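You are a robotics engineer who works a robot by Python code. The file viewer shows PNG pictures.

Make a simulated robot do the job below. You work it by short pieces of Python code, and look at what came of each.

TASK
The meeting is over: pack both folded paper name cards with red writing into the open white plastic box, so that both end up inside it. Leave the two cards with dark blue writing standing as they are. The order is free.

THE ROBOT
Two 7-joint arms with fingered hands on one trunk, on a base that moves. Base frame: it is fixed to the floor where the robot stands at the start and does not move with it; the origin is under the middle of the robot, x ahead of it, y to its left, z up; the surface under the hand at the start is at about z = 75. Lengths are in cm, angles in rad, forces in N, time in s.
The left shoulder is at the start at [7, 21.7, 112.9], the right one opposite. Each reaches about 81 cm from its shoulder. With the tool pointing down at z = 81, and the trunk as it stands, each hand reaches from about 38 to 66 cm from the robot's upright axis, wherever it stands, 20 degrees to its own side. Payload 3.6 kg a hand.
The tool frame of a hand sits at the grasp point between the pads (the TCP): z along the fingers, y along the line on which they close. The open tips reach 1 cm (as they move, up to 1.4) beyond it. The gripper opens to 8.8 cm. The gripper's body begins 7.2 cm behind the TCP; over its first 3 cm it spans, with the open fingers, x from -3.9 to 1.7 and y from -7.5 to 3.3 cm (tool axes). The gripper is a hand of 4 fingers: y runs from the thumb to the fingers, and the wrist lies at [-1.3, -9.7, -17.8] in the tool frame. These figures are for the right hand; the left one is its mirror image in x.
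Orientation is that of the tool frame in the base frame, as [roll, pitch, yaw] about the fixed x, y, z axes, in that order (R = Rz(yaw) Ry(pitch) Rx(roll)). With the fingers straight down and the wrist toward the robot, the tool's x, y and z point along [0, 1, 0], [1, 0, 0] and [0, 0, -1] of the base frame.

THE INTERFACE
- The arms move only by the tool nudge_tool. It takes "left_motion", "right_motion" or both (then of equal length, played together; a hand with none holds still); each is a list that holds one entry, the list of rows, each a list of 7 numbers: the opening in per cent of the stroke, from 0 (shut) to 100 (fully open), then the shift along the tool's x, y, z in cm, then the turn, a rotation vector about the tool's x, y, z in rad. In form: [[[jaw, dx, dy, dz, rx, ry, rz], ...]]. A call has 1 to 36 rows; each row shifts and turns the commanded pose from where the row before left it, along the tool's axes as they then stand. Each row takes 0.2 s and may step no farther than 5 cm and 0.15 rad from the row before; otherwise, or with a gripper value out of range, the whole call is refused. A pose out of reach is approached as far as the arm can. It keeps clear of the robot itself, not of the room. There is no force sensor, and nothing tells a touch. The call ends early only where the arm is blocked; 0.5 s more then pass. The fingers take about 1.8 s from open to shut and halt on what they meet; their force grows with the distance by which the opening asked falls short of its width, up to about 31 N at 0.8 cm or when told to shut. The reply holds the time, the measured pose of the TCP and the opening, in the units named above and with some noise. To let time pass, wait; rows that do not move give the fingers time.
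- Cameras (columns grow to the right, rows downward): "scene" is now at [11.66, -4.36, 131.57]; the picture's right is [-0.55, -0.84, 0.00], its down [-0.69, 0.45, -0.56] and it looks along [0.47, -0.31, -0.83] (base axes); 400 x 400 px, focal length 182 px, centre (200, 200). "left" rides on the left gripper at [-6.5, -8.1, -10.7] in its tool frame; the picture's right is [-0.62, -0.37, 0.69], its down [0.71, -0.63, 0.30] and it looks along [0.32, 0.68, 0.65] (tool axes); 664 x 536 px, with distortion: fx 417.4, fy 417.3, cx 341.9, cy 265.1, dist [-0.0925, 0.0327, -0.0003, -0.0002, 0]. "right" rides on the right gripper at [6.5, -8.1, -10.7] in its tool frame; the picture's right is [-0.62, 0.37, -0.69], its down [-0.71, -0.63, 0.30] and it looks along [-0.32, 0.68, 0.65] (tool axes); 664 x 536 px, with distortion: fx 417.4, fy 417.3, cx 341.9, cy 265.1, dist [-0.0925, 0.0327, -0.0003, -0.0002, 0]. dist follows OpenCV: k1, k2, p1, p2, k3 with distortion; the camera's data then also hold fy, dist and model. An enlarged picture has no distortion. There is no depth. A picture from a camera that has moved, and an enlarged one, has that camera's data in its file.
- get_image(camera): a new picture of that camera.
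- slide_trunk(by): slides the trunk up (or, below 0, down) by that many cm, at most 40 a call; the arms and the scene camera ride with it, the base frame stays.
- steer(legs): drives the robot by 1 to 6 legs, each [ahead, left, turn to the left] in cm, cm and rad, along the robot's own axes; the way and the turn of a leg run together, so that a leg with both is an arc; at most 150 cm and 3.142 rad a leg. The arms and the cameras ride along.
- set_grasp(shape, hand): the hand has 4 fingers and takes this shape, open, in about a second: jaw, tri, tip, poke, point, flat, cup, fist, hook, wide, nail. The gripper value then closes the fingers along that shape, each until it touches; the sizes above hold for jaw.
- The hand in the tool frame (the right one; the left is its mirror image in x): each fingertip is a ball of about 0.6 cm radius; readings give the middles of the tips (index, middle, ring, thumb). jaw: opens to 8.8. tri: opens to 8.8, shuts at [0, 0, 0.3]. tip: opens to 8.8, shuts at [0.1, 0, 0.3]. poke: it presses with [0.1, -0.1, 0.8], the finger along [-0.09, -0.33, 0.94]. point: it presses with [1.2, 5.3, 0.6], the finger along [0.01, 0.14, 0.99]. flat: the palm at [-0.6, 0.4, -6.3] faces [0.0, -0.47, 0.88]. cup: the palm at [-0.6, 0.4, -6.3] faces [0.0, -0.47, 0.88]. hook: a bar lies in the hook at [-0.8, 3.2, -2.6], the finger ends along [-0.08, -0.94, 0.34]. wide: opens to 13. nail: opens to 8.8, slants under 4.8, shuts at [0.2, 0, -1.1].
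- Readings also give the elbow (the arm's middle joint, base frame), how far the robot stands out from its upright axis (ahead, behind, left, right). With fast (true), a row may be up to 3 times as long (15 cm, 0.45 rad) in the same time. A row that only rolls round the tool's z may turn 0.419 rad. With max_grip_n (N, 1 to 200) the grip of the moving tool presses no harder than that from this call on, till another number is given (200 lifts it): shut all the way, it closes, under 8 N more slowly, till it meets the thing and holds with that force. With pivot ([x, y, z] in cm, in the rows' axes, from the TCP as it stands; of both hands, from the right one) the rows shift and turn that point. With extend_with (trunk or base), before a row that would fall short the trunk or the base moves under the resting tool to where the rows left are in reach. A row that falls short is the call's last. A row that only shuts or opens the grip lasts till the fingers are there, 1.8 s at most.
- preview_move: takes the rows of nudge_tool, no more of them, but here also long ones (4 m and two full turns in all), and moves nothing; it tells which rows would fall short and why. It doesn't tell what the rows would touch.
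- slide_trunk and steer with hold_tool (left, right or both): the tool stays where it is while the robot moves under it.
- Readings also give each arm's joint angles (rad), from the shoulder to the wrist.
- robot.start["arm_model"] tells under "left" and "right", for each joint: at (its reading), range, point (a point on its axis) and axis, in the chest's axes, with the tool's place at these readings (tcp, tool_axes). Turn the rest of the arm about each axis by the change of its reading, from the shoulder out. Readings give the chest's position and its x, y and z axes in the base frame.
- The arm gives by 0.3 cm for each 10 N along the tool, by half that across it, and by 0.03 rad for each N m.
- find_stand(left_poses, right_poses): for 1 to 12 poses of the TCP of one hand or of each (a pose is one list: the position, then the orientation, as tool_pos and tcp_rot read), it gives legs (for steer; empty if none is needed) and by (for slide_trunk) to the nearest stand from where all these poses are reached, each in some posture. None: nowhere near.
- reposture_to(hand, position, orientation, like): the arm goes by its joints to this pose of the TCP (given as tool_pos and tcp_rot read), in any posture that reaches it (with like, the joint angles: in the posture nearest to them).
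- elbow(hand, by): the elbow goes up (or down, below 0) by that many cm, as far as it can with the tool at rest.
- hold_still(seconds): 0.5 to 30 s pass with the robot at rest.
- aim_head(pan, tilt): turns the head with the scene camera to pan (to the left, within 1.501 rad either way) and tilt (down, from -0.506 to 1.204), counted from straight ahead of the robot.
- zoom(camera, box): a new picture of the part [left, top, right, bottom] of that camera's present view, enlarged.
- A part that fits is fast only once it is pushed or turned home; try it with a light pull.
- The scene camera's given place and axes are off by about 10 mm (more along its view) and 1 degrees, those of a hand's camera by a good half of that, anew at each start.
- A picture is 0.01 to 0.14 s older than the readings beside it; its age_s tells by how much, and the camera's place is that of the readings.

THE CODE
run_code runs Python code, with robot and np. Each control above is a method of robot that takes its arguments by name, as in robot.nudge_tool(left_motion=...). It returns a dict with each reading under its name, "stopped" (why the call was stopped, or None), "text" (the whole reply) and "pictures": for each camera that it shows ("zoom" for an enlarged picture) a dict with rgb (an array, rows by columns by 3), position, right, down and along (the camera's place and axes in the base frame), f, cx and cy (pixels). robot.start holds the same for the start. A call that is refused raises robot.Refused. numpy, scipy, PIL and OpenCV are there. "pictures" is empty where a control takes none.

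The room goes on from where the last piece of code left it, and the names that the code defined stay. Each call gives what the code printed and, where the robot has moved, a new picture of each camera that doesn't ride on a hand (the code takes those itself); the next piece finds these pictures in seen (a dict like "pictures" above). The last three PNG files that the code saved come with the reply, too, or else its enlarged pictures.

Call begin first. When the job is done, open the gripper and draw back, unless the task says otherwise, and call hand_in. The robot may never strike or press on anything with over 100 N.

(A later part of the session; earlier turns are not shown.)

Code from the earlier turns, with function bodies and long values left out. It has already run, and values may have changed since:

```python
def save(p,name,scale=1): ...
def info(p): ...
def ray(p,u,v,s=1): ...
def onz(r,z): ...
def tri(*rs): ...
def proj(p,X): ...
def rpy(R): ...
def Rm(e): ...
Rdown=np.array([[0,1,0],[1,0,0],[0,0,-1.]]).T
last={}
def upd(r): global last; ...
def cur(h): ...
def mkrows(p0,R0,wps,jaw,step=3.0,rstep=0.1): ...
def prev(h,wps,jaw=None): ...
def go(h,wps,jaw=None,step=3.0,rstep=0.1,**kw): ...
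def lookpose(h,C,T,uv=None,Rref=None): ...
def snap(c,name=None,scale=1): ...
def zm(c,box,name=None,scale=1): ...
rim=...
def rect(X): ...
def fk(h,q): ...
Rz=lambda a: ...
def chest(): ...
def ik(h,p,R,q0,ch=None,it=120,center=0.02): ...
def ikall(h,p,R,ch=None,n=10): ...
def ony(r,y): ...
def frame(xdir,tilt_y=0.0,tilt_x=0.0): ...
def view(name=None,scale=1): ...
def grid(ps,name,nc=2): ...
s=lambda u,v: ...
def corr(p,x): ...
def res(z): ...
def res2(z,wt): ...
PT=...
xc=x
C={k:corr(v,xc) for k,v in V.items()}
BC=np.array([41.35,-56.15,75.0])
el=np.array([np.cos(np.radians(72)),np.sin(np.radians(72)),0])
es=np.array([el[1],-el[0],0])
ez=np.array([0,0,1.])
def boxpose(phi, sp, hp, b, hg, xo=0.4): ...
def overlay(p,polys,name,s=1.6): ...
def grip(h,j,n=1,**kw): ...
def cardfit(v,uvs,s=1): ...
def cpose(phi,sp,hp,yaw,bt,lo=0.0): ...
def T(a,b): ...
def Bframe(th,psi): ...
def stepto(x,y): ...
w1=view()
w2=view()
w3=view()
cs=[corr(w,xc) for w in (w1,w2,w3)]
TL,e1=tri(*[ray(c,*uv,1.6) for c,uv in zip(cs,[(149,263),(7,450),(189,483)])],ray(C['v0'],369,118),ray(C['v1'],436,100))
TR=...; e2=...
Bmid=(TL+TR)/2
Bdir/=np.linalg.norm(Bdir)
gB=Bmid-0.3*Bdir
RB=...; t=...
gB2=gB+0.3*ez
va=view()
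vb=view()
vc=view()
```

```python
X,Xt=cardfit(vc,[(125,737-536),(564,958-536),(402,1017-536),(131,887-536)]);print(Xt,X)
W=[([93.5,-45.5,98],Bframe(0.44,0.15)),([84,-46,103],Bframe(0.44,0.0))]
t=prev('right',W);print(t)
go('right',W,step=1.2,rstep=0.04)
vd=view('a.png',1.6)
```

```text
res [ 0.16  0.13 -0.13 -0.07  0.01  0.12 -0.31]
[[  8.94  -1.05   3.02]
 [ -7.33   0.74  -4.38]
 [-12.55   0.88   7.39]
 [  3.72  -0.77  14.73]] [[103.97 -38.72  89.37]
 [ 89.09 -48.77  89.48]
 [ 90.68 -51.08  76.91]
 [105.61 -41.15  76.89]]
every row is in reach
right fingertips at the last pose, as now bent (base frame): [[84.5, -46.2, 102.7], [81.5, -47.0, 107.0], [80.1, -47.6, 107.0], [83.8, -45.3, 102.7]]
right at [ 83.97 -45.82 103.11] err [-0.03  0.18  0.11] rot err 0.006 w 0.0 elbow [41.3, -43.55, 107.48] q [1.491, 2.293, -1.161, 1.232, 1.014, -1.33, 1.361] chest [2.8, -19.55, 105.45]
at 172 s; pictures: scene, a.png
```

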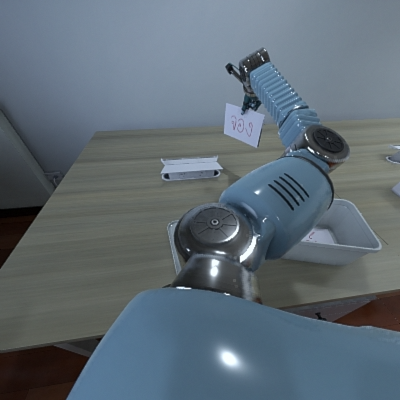

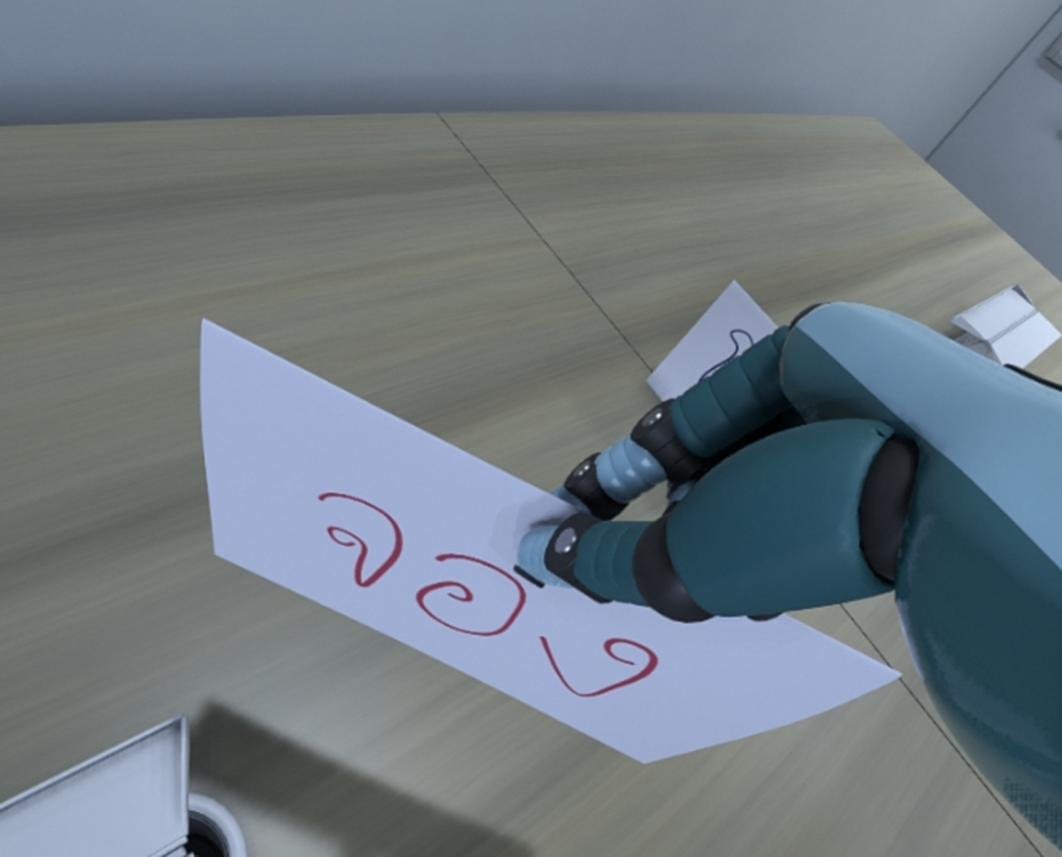

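```python
r=upd(robot.slide_trunk(by=16));print(r['stopped'],last['chest position'],last['right_tool_pos'])
bx,by,h=last['robot x, y, heading']
Pc=(np.array([bx,by,0])+Rz(h)@np.array([48,-46,110]),Rz(h)@frame(el,0.44))
print(Pc[0]);t=prev('right',[Pc]);print(t)
if 'every' in t:
    go('right',[Pc],step=2,rstep=0.06)
    r=stepto(0,-4)
ve=view('a.png',1.2)
```

```text
None [2.9, -19.63, 121.02] [84.02, -45.98, 118.93]
[ 62.74   9.47 110.  ]
every row is in reach
right fingertips at the last pose, as now bent (base frame): [[62.7, 10.1, 109.6], [64.6, 7.7, 113.9], [65.7, 6.6, 113.9], [62.2, 9.1, 109.6]]
right at [ 62.6    9.54 109.89] err [-0.14  0.07 -0.11] rot err 0.005 w 0.0 elbow [50.43, -32.93, 120.5] q [1.648, 1.784, -1.496, 1.813, 1.726, -0.967, 0.463] chest [2.83, -19.63, 120.46]
None [0.1, -3.93, 1.218]
at 186 s; pictures: scene, a.png
```

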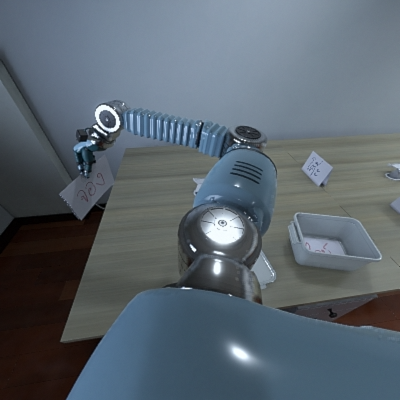

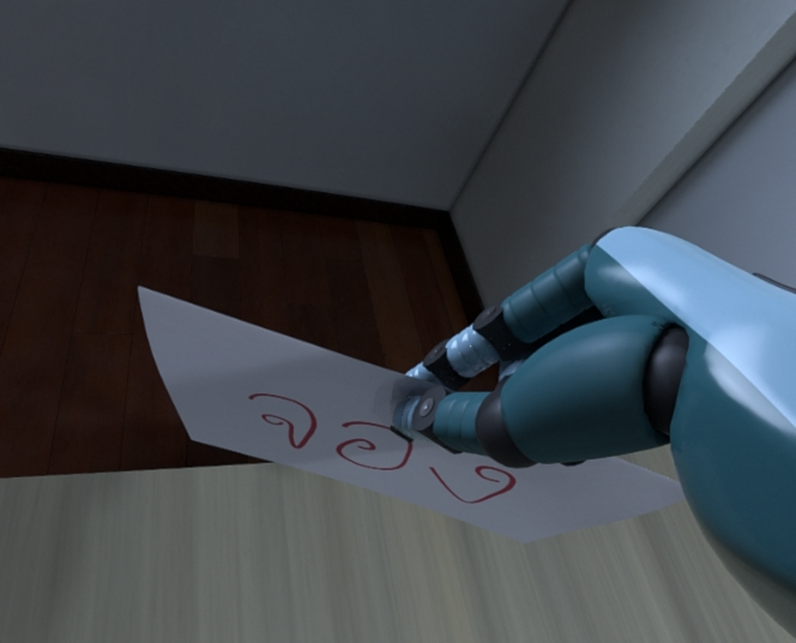

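```python
print(last['right_fingertips'])
r=upd(robot.steer(legs=[[0,0,-last['robot x, y, heading'][2]]]));print(r['stopped'],r['robot x, y, heading'],r['right_tool_pos'],r['right_fingertips'])
upd(robot.aim_head(pan=-0.6,tilt=0.7))
vf=view('a.png',1.6)
z=zm('scene',[200,130,320,250],'z.png',2.5)
```

```text
[[0.23, 0.44, 0.47], [-0.73, -0.26, -4.8], [-2.14, -0.47, -5.46], [-0.16, -0.63, 0.3]]
None [-0.12, -4.07, 0.013] [48.26, -49.62, 109.98] [[0.23, 0.44, 0.47], [-0.73, -0.26, -4.8], [-2.14, -0.47, -5.46], [-0.16, -0.63, 0.3]]
at 196 s; pictures: scene, a.png, z.png
```

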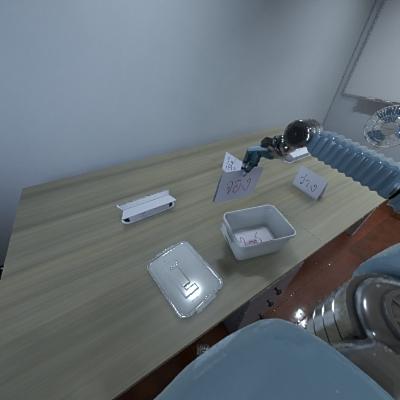

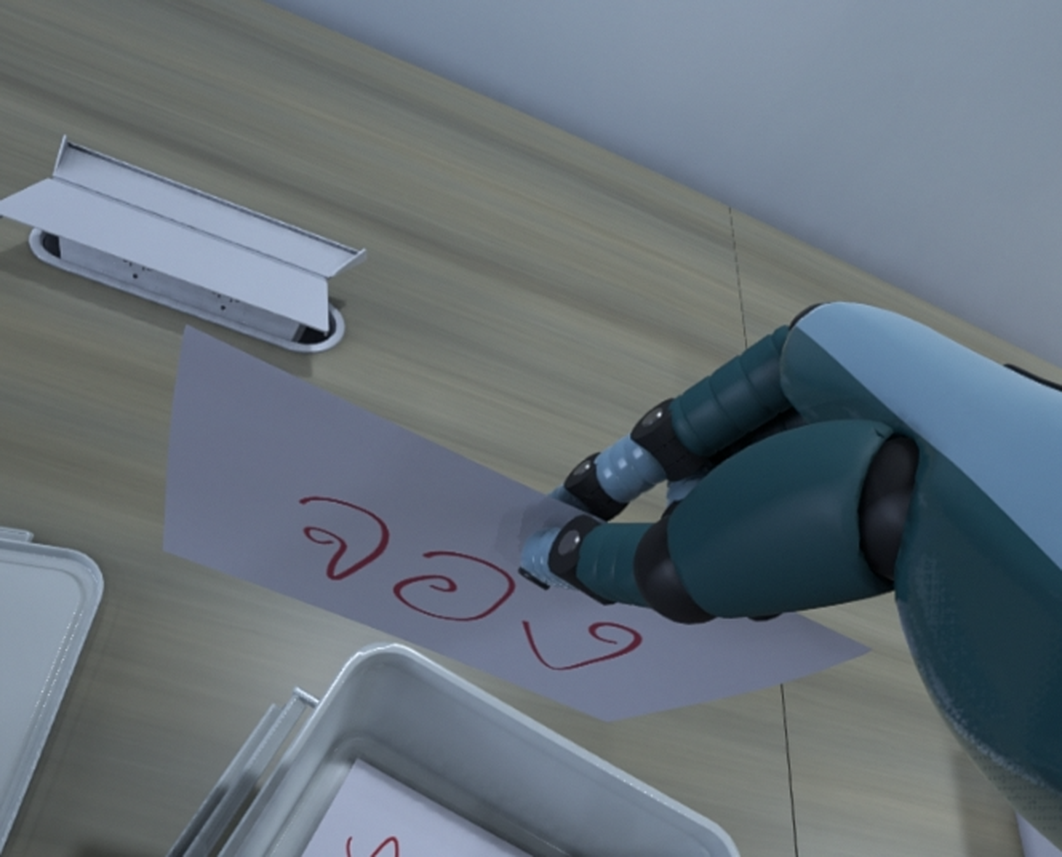

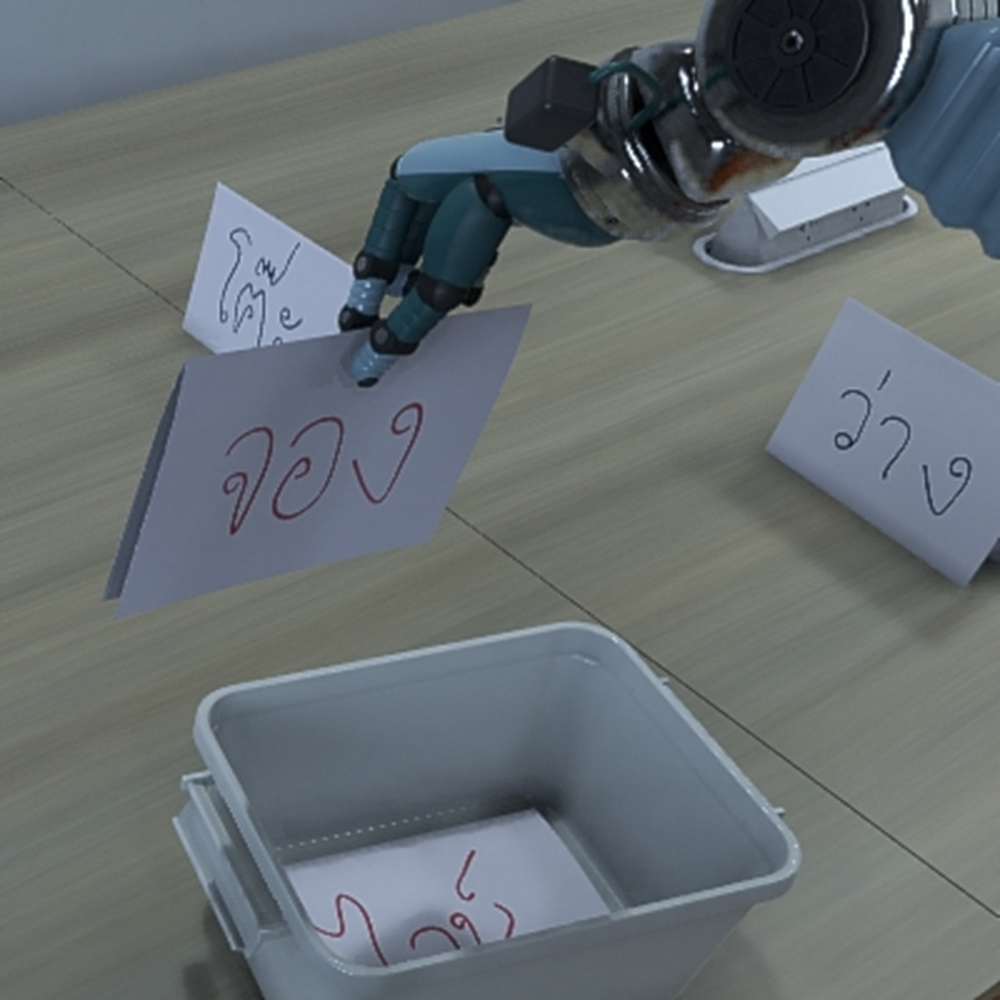

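```python
def cardframe(Xt):
    x=(Xt[0]-Xt[1])+(Xt[3]-Xt[2]);x/=np.linalg.norm(x)
    z=(Xt[2]+Xt[3])-(Xt[0]+Xt[1]);z-=x*(z@x);z/=np.linalg.norm(z)
    Rc=np.stack([x,np.cross(z,x),z],1);return Rc,(Xt[2]+Xt[3])/2+0.5*Rc[:,1]
X,Xt=cardfit(vf,[(186,325),(873,650),(610,722),(163,550)],1.6);print(Xt)
Rc,bt=cardframe(Xt);print(Rc,bt)
def cpose2(phi,sp,hp,lo=0.0):
    R=frame(el,0,phi)@Rc.T
    return BC+sp*es+hp*ez+lo*el-R@bt,R
W1=cpose2(0.15,-3.5,15);Wf=cpose2(0.55,-5.3,1.5)
print(W1,Wf)
print(prev('right',[W1,cpose2(0.25,-5,3),Wf]))
Rt=Wf[1];rimpts=[BC+8.7*es+11.8*ez+l*el for l in (-8,-4,0,4)];print((np.array(rimpts)-Wf[0])@Rt)
```

```text
res [ 0.13  0.21 -0.16 -0.09 -0.03  0.18 -0.34]
[[  8.68  -2.07   1.95]
 [ -7.97   1.73  -3.49]
 [-11.77   2.16   8.79]
 [  4.95  -1.79  14.19]]
[[ 0.93  0.21 -0.3 ]
 [-0.22  0.98  0.03]
 [ 0.3   0.04  0.95]] [-3.3   0.67 11.51]
(array([ 39.29, -55.75, 101.9 ]), array([[ 0.53,  0.85, -0.01],
       [ 0.8 , -0.5 ,  0.32],
       [ 0.27, -0.18, -0.95]])) (array([ 41.88, -56.6 ,  86.91]), array([[ 0.61,  0.71, -0.35],
       [ 0.78, -0.46,  0.43],
       [ 0.15, -0.54, -0.83]]))
every row is in reach
right fingertips at the last pose, as now bent (base frame): [[42.2, -56.5, 86.4], [42.9, -59.1, 90.9], [42.1, -60.4, 91.3], [41.2, -56.3, 87.0]]
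[[-4.45  8.31 -6.  ]
 [-0.74  7.45 -4.79]
 [ 2.98  6.59 -3.58]
 [ 6.69  5.72 -2.38]]
at 196 s; pictures: scene
```

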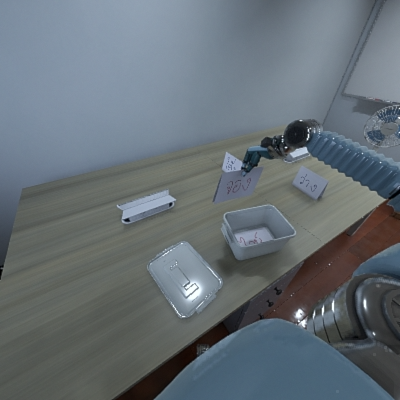

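```python
go('right',[W1],step=1.5,rstep=0.05)
vg=view('a.png',1.6)
z=zm('scene',[200,150,320,270],'z.png',2.5)
```

```text
right at [ 39.32 -55.79 101.97] err [ 0.03 -0.04  0.07] rot err 0.002 w 0.0 elbow [-1.54, -52.22, 121.11] q [1.511, 1.993, -1.541, 1.901, 1.583, -1.007, 0.565] chest [-0.14, -3.89, 120.54]
at 200 s; pictures: scene, a.png, z.png
```

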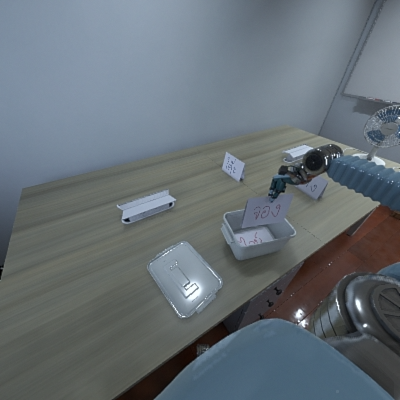

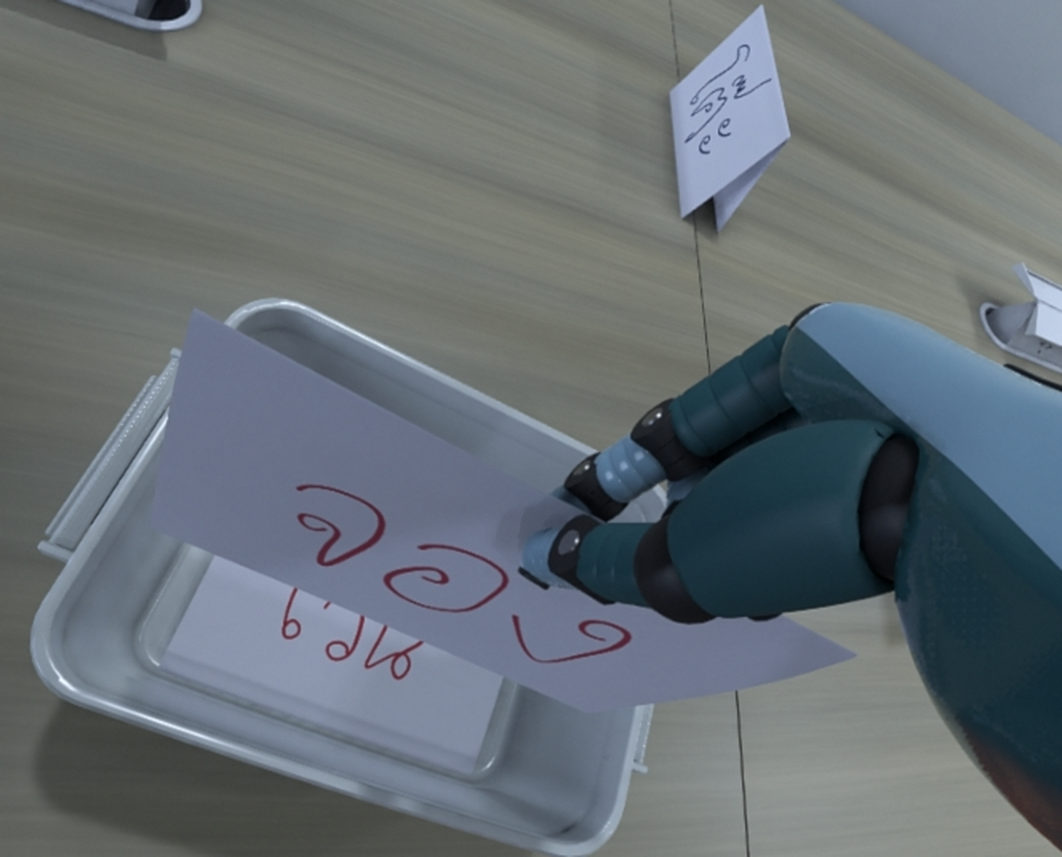

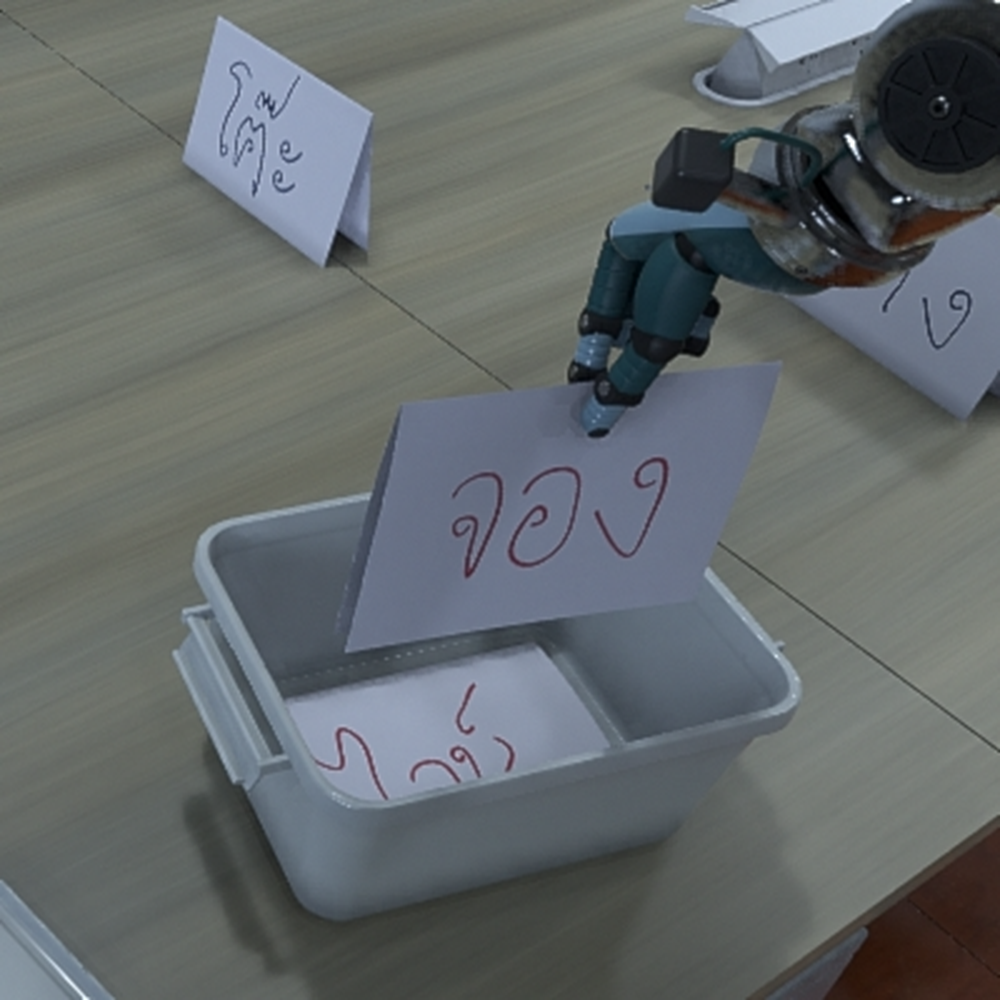

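```python
bf=lambda X: np.stack([(X-BC)@el,(X-BC)@es,(X-BC)@ez],-1)
X,Xt=cardfit(vg,[(193,308),(858,655),(587,712),(150,530)],1.6);print(Xt);print(bf(X))
Rc,bt=cardframe(Xt);print(Rc,bt)
cg=corr(vg,xc)
for hh in (76,77,78,79):
    a=bf(np.array([onz(ray(cg,*uv,1.6),hh) for uv in [(160,665),(475,773)]]));print(hh,a.ravel(),np.linalg.norm(a[0]-a[1]))
print('rim now',bf(np.array([onz(ray(cg,*uv,1.6),86.8) for uv in [(280,297),(450,378),(30,640),(300,790),(632,750),(120,470)]])))
W2=cpose2(0.2,-4.0,12.5);W3=cpose2(0.25,-4.5,6)
go('right',[W2,W3],step=1.2,rstep=0.05)
vh=view('a.png',1.6)
z=zm('scene',[200,160,320,280],'z.png',2.5)
```

```text
res [ 0.11  0.05 -0.1   0.   -0.03  0.13 -0.21]
[[  8.91  -2.     1.34]
 [ -8.05   1.79  -3.  ]
 [-11.     2.26   9.6 ]
 [  5.9   -1.63  13.83]]
[[ 8.83 -1.8  28.43]
 [-9.04 -2.04 27.33]
 [-8.07 -3.66 14.52]
 [ 9.74 -3.51 15.72]]
[[ 0.95  0.22 -0.24]
 [-0.21  0.98  0.03]
 [ 0.24  0.02  0.97]] [-2.44  0.8  11.73]
76 [ 8.72 -6.83  1.   -9.03 -6.72  1.  ] 17.755925005297478
77 [ 8.63 -6.86  2.   -8.67 -6.75  2.  ] 17.305968980272425
78 [ 8.54 -6.89  3.   -8.31 -6.78  3.  ] 16.856012955247376
79 [ 8.46 -6.92  4.   -7.95 -6.81  4.  ] 16.40605693022232
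rim now [[ 10.95   9.17  11.8 ]
 [  2.09   9.37  11.8 ]
 [ 12.02  -7.82  11.8 ]
 [  1.28  -9.53  11.8 ]
 [-12.16  -4.12  11.8 ]
 [ 12.59  -1.15  11.8 ]]
right at [ 39.27 -55.85  92.77] err [-0.08 -0.    0.04] rot err 0.004 w 0.0 elbow [1.92, -52.99, 121.04] q [1.389, 1.866, -1.672, 1.812, 1.503, -0.888, 0.606] chest [-0.15, -3.93, 120.19]
at 203 s; pictures: scene, a.png, z.png
```

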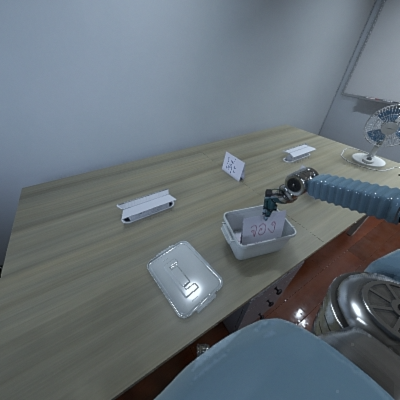

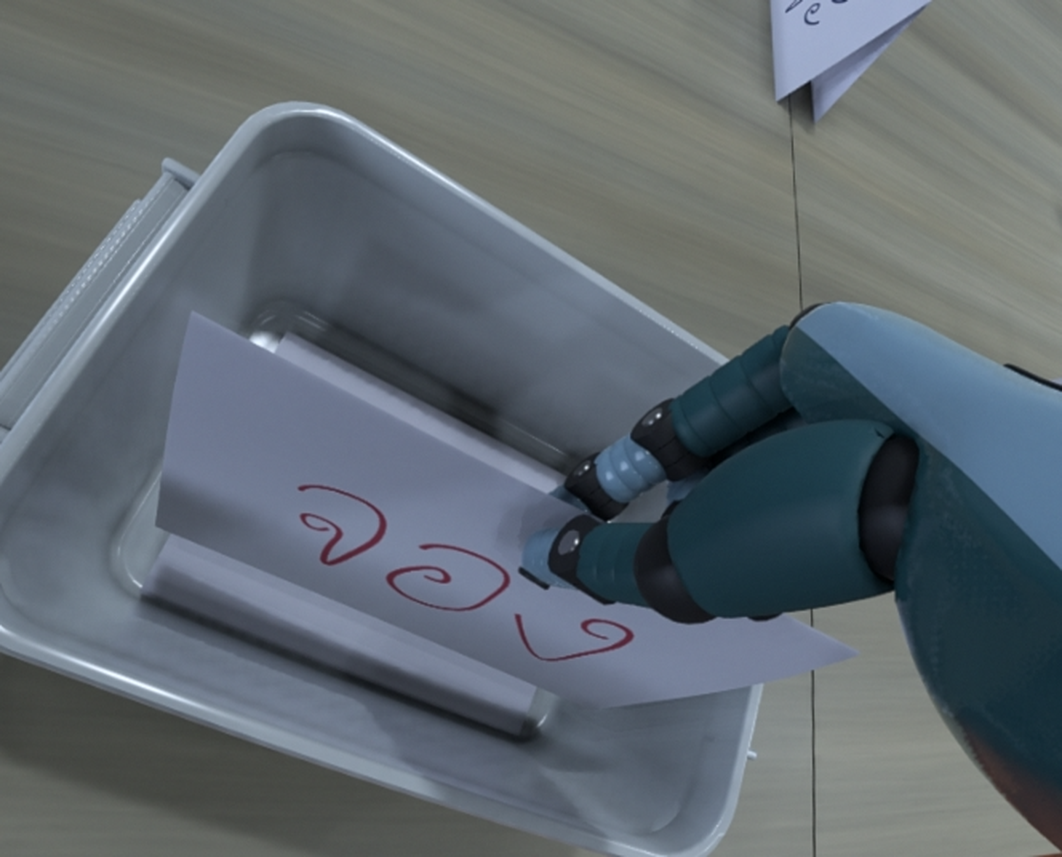

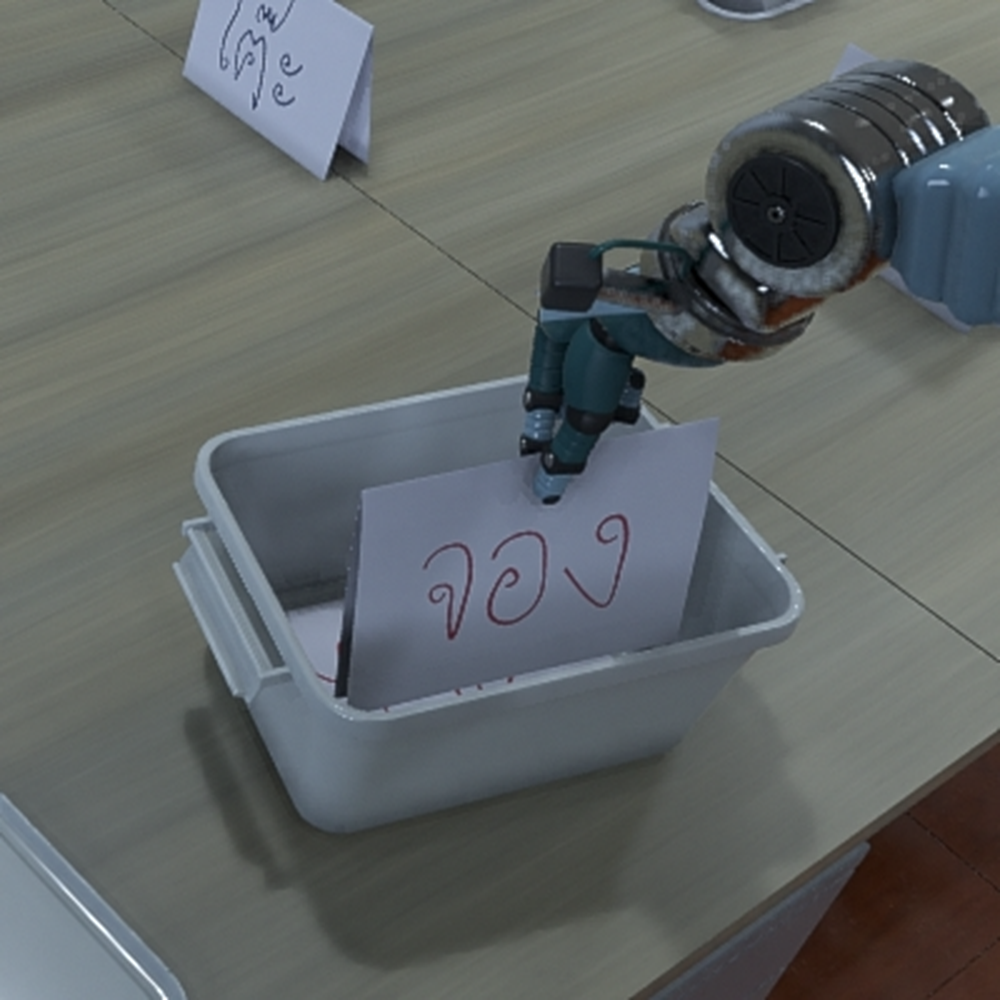

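```python
X,Xt=cardfit(vh,[(191,311),(860,653),(590,710),(156,525)],1.6);print(bf(X))
Rc,bt=cardframe(Xt)
W4=cpose2(0.32,-5.6,2.0);W5=cpose2(0.48,-5.6,1.3);W6=cpose2(0.66,-5.6,1.1)
print((np.array(rimpts)-W6[0])@W6[1]);print(prev('right',[W4,W5,W6]))
go('right',[W4,W5,W6],step=0.7,rstep=0.04)
vi=view('a.png',1.6)
z=zm('scene',[200,160,320,280],'z.png',2.5)
```

```text
res [ 0.13  0.07 -0.11 -0.   -0.04  0.15 -0.26]
[[ 8.79 -1.93 18.6 ]
 [-9.14 -1.92 18.81]
 [-9.1  -4.95  6.23]
 [ 8.76 -4.83  6.1 ]]
[[-4.86  6.42 -7.  ]
 [-1.08  5.58 -6.  ]
 [ 2.7   4.74 -5.01]
 [ 6.48  3.89 -4.01]]
every row is in reach
right fingertips at the last pose, as now bent (base frame): [[42.7, -56.7, 85.1], [44.3, -59.3, 89.5], [43.6, -60.6, 90.0], [41.9, -56.5, 85.9]]
right at [ 42.49 -56.83  85.68] err [-0.07  0.04 -0.15] rot err 0.005 w 0.0 elbow [16.14, -51.78, 118.31] q [1.314, 1.34, -1.759, 1.133, 1.792, -1.175, 0.387] chest [-0.19, -3.98, 121.22]
at 207 s; pictures: scene, a.png, z.png
```

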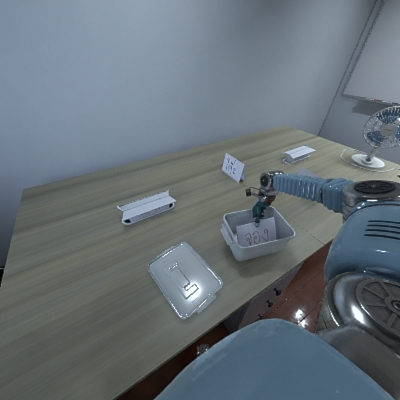

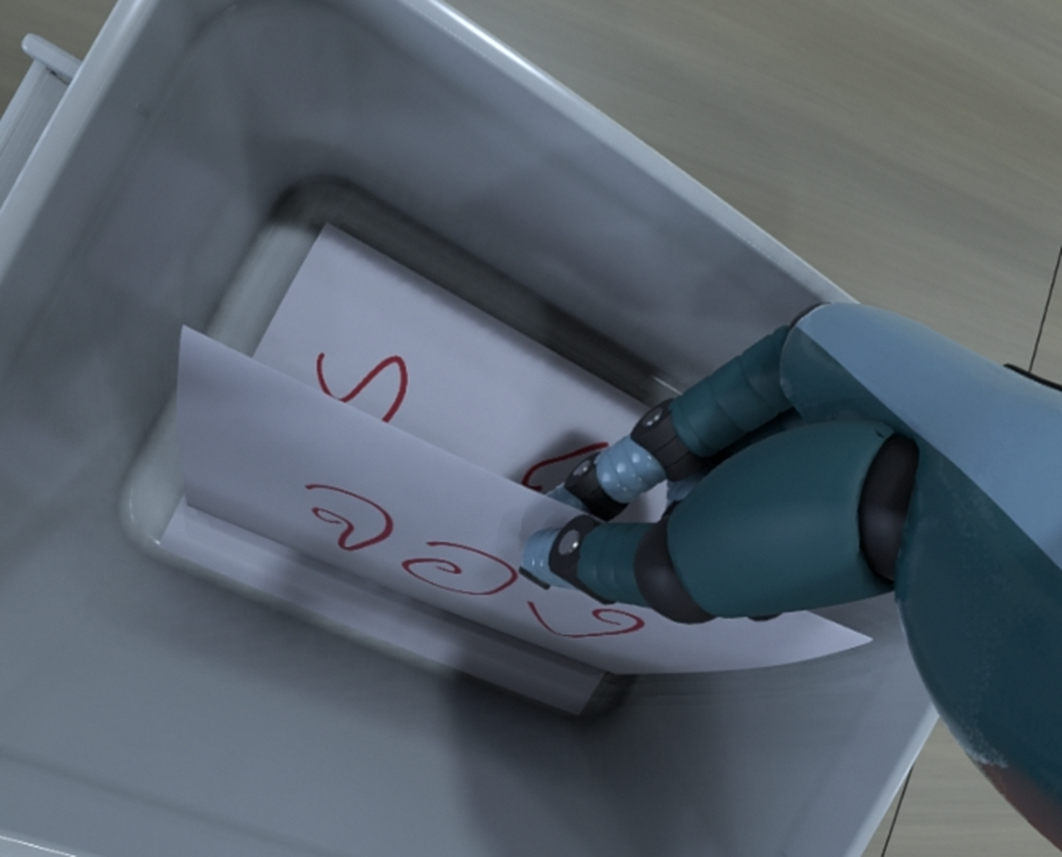

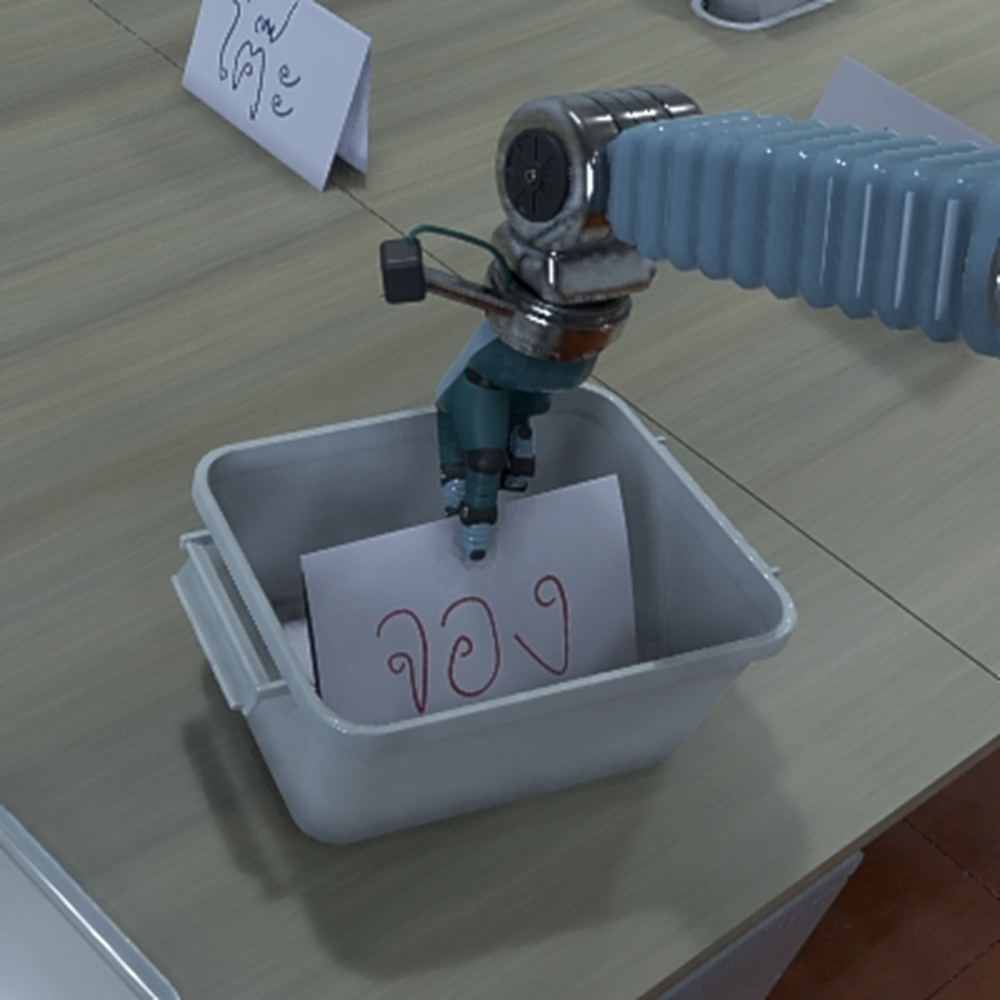

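```python
X,Xt=cardfit(vi,[(183,324),(873,638),(607,672),(186,503)],1.6);print(bf(X))
p,R=W6
go('right',[(p+1.3*ez,R),(p+1.3*ez-1.6*es,R),(p-1.6*es+0.0*ez,R),(p-0.9*es-0.5*ez,R)],step=0.5)
W7=(p-0.9*es-0.5*ez,R)
vj=view('a.png',1.6)
```

```text
res [ 0.15 -0.12 -0.04  0.08 -0.01  0.08 -0.14]
[[ 8.82  1.61 11.66]
 [-9.1   2.47 11.61]
 [-9.17 -4.54  0.62]
 [ 8.5  -5.1   0.63]]
right at [ 41.61 -56.51  85.31] err [-0.09  0.08 -0.02] rot err 0.005 w 0.0 elbow [15.39, -52.1, 118.48] q [1.293, 1.365, -1.749, 1.173, 1.782, -1.159, 0.4] chest [-0.17, -3.98, 121.22]
at 210 s; pictures: scene, a.png
```

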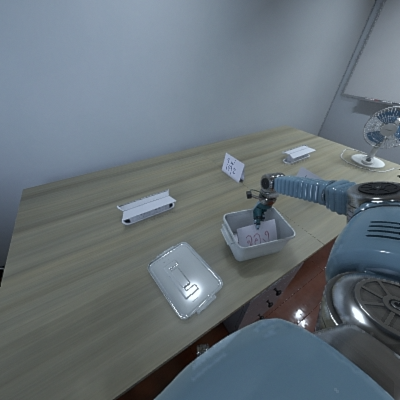

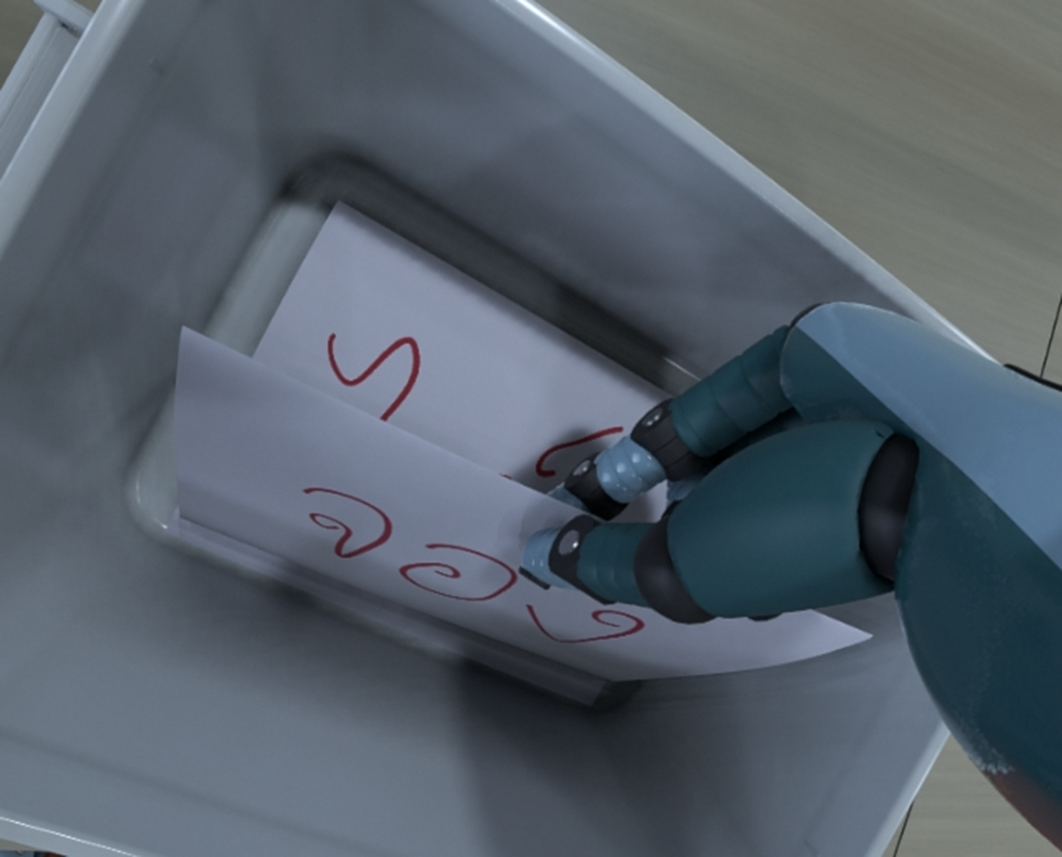

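```python
p,R=W7;p=p+0.7*es-0.5*ez
print((np.array(rimpts)-p)@R)
go('right',[(p,R)],step=0.4)
grip('right',10,max_grip_n=15);grip('right',22)
va=view()
up=np.cos(0.6)*ez+np.sin(0.6)*es
go('right',[(p+2*up,R)],step=0.4)
vb=view()
go('right',[(p+5*up+3*ez,R)],step=0.8)
vc=view()
grid([va,vb,vc],'g.png')
z=zm('scene',[200,160,320,280],'z.png',2.5)
```

```text
[[-4.74  5.93 -7.88]
 [-0.96  5.09 -6.89]
 [ 2.82  4.24 -5.89]
 [ 6.6   3.4  -4.9 ]]
right at [ 42.57 -56.95  84.91] err [ 0.2  -0.15  0.08] rot err 0.006 w 0.0 elbow [16.14, -51.76, 118.33] q [1.281, 1.33, -1.745, 1.121, 1.794, -1.148, 0.382] chest [-0.19, -3.98, 121.22]
width 1.06 [[0.08, 1.01, 0.35], [-0.71, -0.13, -4.09], [-2.11, -0.61, -4.69], [0.01, -1.1, 0.22]] None
width 2.0 [[-0.04, 1.52, 0.38], [-0.7, -0.33, -3.83], [-2.09, -0.6, -4.61], [0.02, -1.56, 0.16]] None
right at [ 43.51 -57.02  86.49] err [0.07 0.13 0.01] rot err 0.003 w 2.0 elbow [16.8, -51.58, 118.29] q [1.306, 1.311, -1.724, 1.084, 1.789, -1.204, 0.372] chest [-0.18, -3.97, 121.22]
right at [ 44.85 -57.66  91.89] err [-0.2   0.02 -0.06] rot err 0.003 w 2.0 elbow [16.73, -51.61, 119.37] q [1.396, 1.316, -1.66, 1.068, 1.735, -1.349, 0.375] chest [-0.2, -3.97, 121.22]
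at 218 s; pictures: scene, g.png, z.png
```

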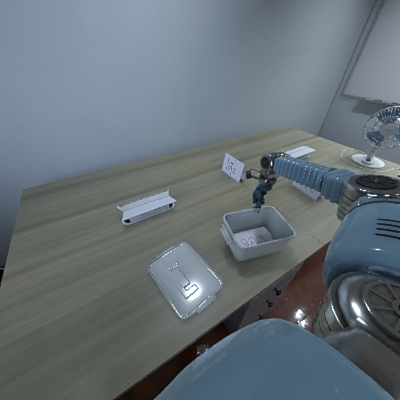

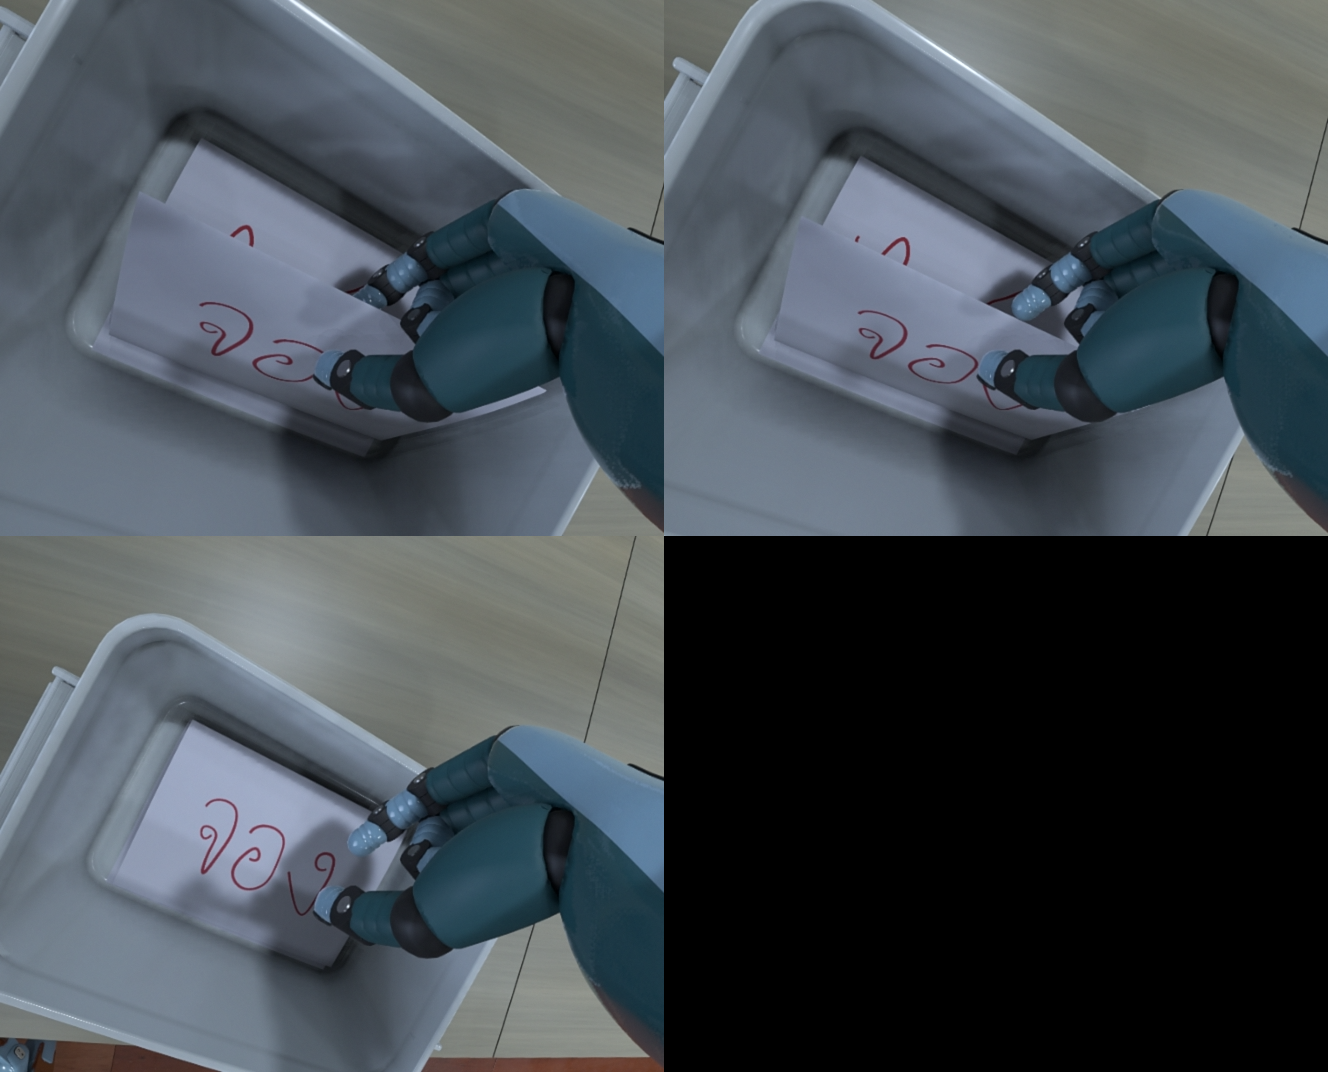

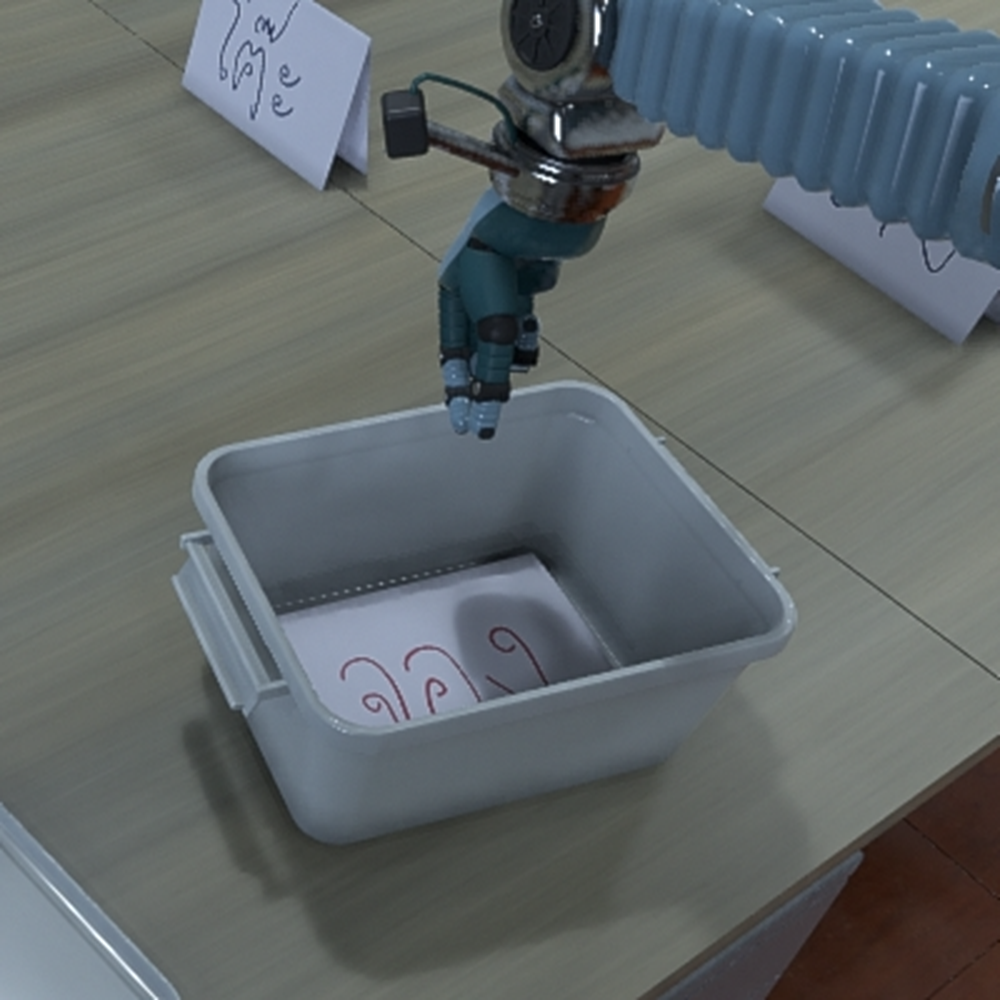

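```python
go('right',[([43,-56,102],R)],step=2)
P=lookpose('right',[33,-58,122],[43,-57,78]);t=prev('right',[P]);print(t)
go('right',[P],jaw=100)
r=upd(robot.set_grasp(shape='jaw',hand='right'))
vf=view();cf=corr(vf,xc)
overlay(cf,[[onz(ray(C['b1'],*uv,1.6),86.7) for uv in rim+rim[:1]],[PT['C_BL'],PT['C_TL'],PT['C_TR']]],'o.png')
go('right',[([38,-36,114],Rdown)])
upd(robot.hold_still(seconds=2))
upd(robot.aim_head(pan=-0.85,tilt=0.7))
z=zm('scene',[90,100,330,340],'z.png',2.5)
print(last['right_width'],last['left_width'],last['right_tool_pos'],last['left_tool_pos'])
```

```text
right at [ 42.86 -55.97 102.09] err [-0.14  0.03  0.09] rot err 0.008 w 2.0 elbow [12.93, -52.7, 121.12] q [1.545, 1.471, -1.522, 1.318, 1.634, -1.6, 0.499] chest [-0.21, -3.97, 121.22]
every row is in reach
right fingertips at the last pose, as now bent (base frame): [[38.1, -63.4, 107.6], [37.9, -64.5, 112.1], [37.9, -66.0, 112.7], [35.2, -63.6, 108.8]]
right at [ 36.81 -63.55 108.47] err [ 0.13 -0.21 -0.1 ] rot err 0.003 w 7.6 elbow [5.88, -53.56, 121.29] q [1.625, 1.735, -1.389, 1.395, 1.693, -1.571, -0.318] chest [-0.17, -3.97, 120.75]
right at [ 37.81 -35.96 113.96] err [-0.19  0.04 -0.04] rot err 0.010 w 8.33 elbow [1.75, -53.36, 120.93] q [1.642, 1.862, -1.185, 2.433, 1.541, -1.342, 0.604] chest [-0.17, -3.93, 120.35]
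8.33 8.77 [37.9, -35.87, 114.01] [47.41, 21.52, 128.04]
at 229 s; pictures: scene, o.png, z.png
```

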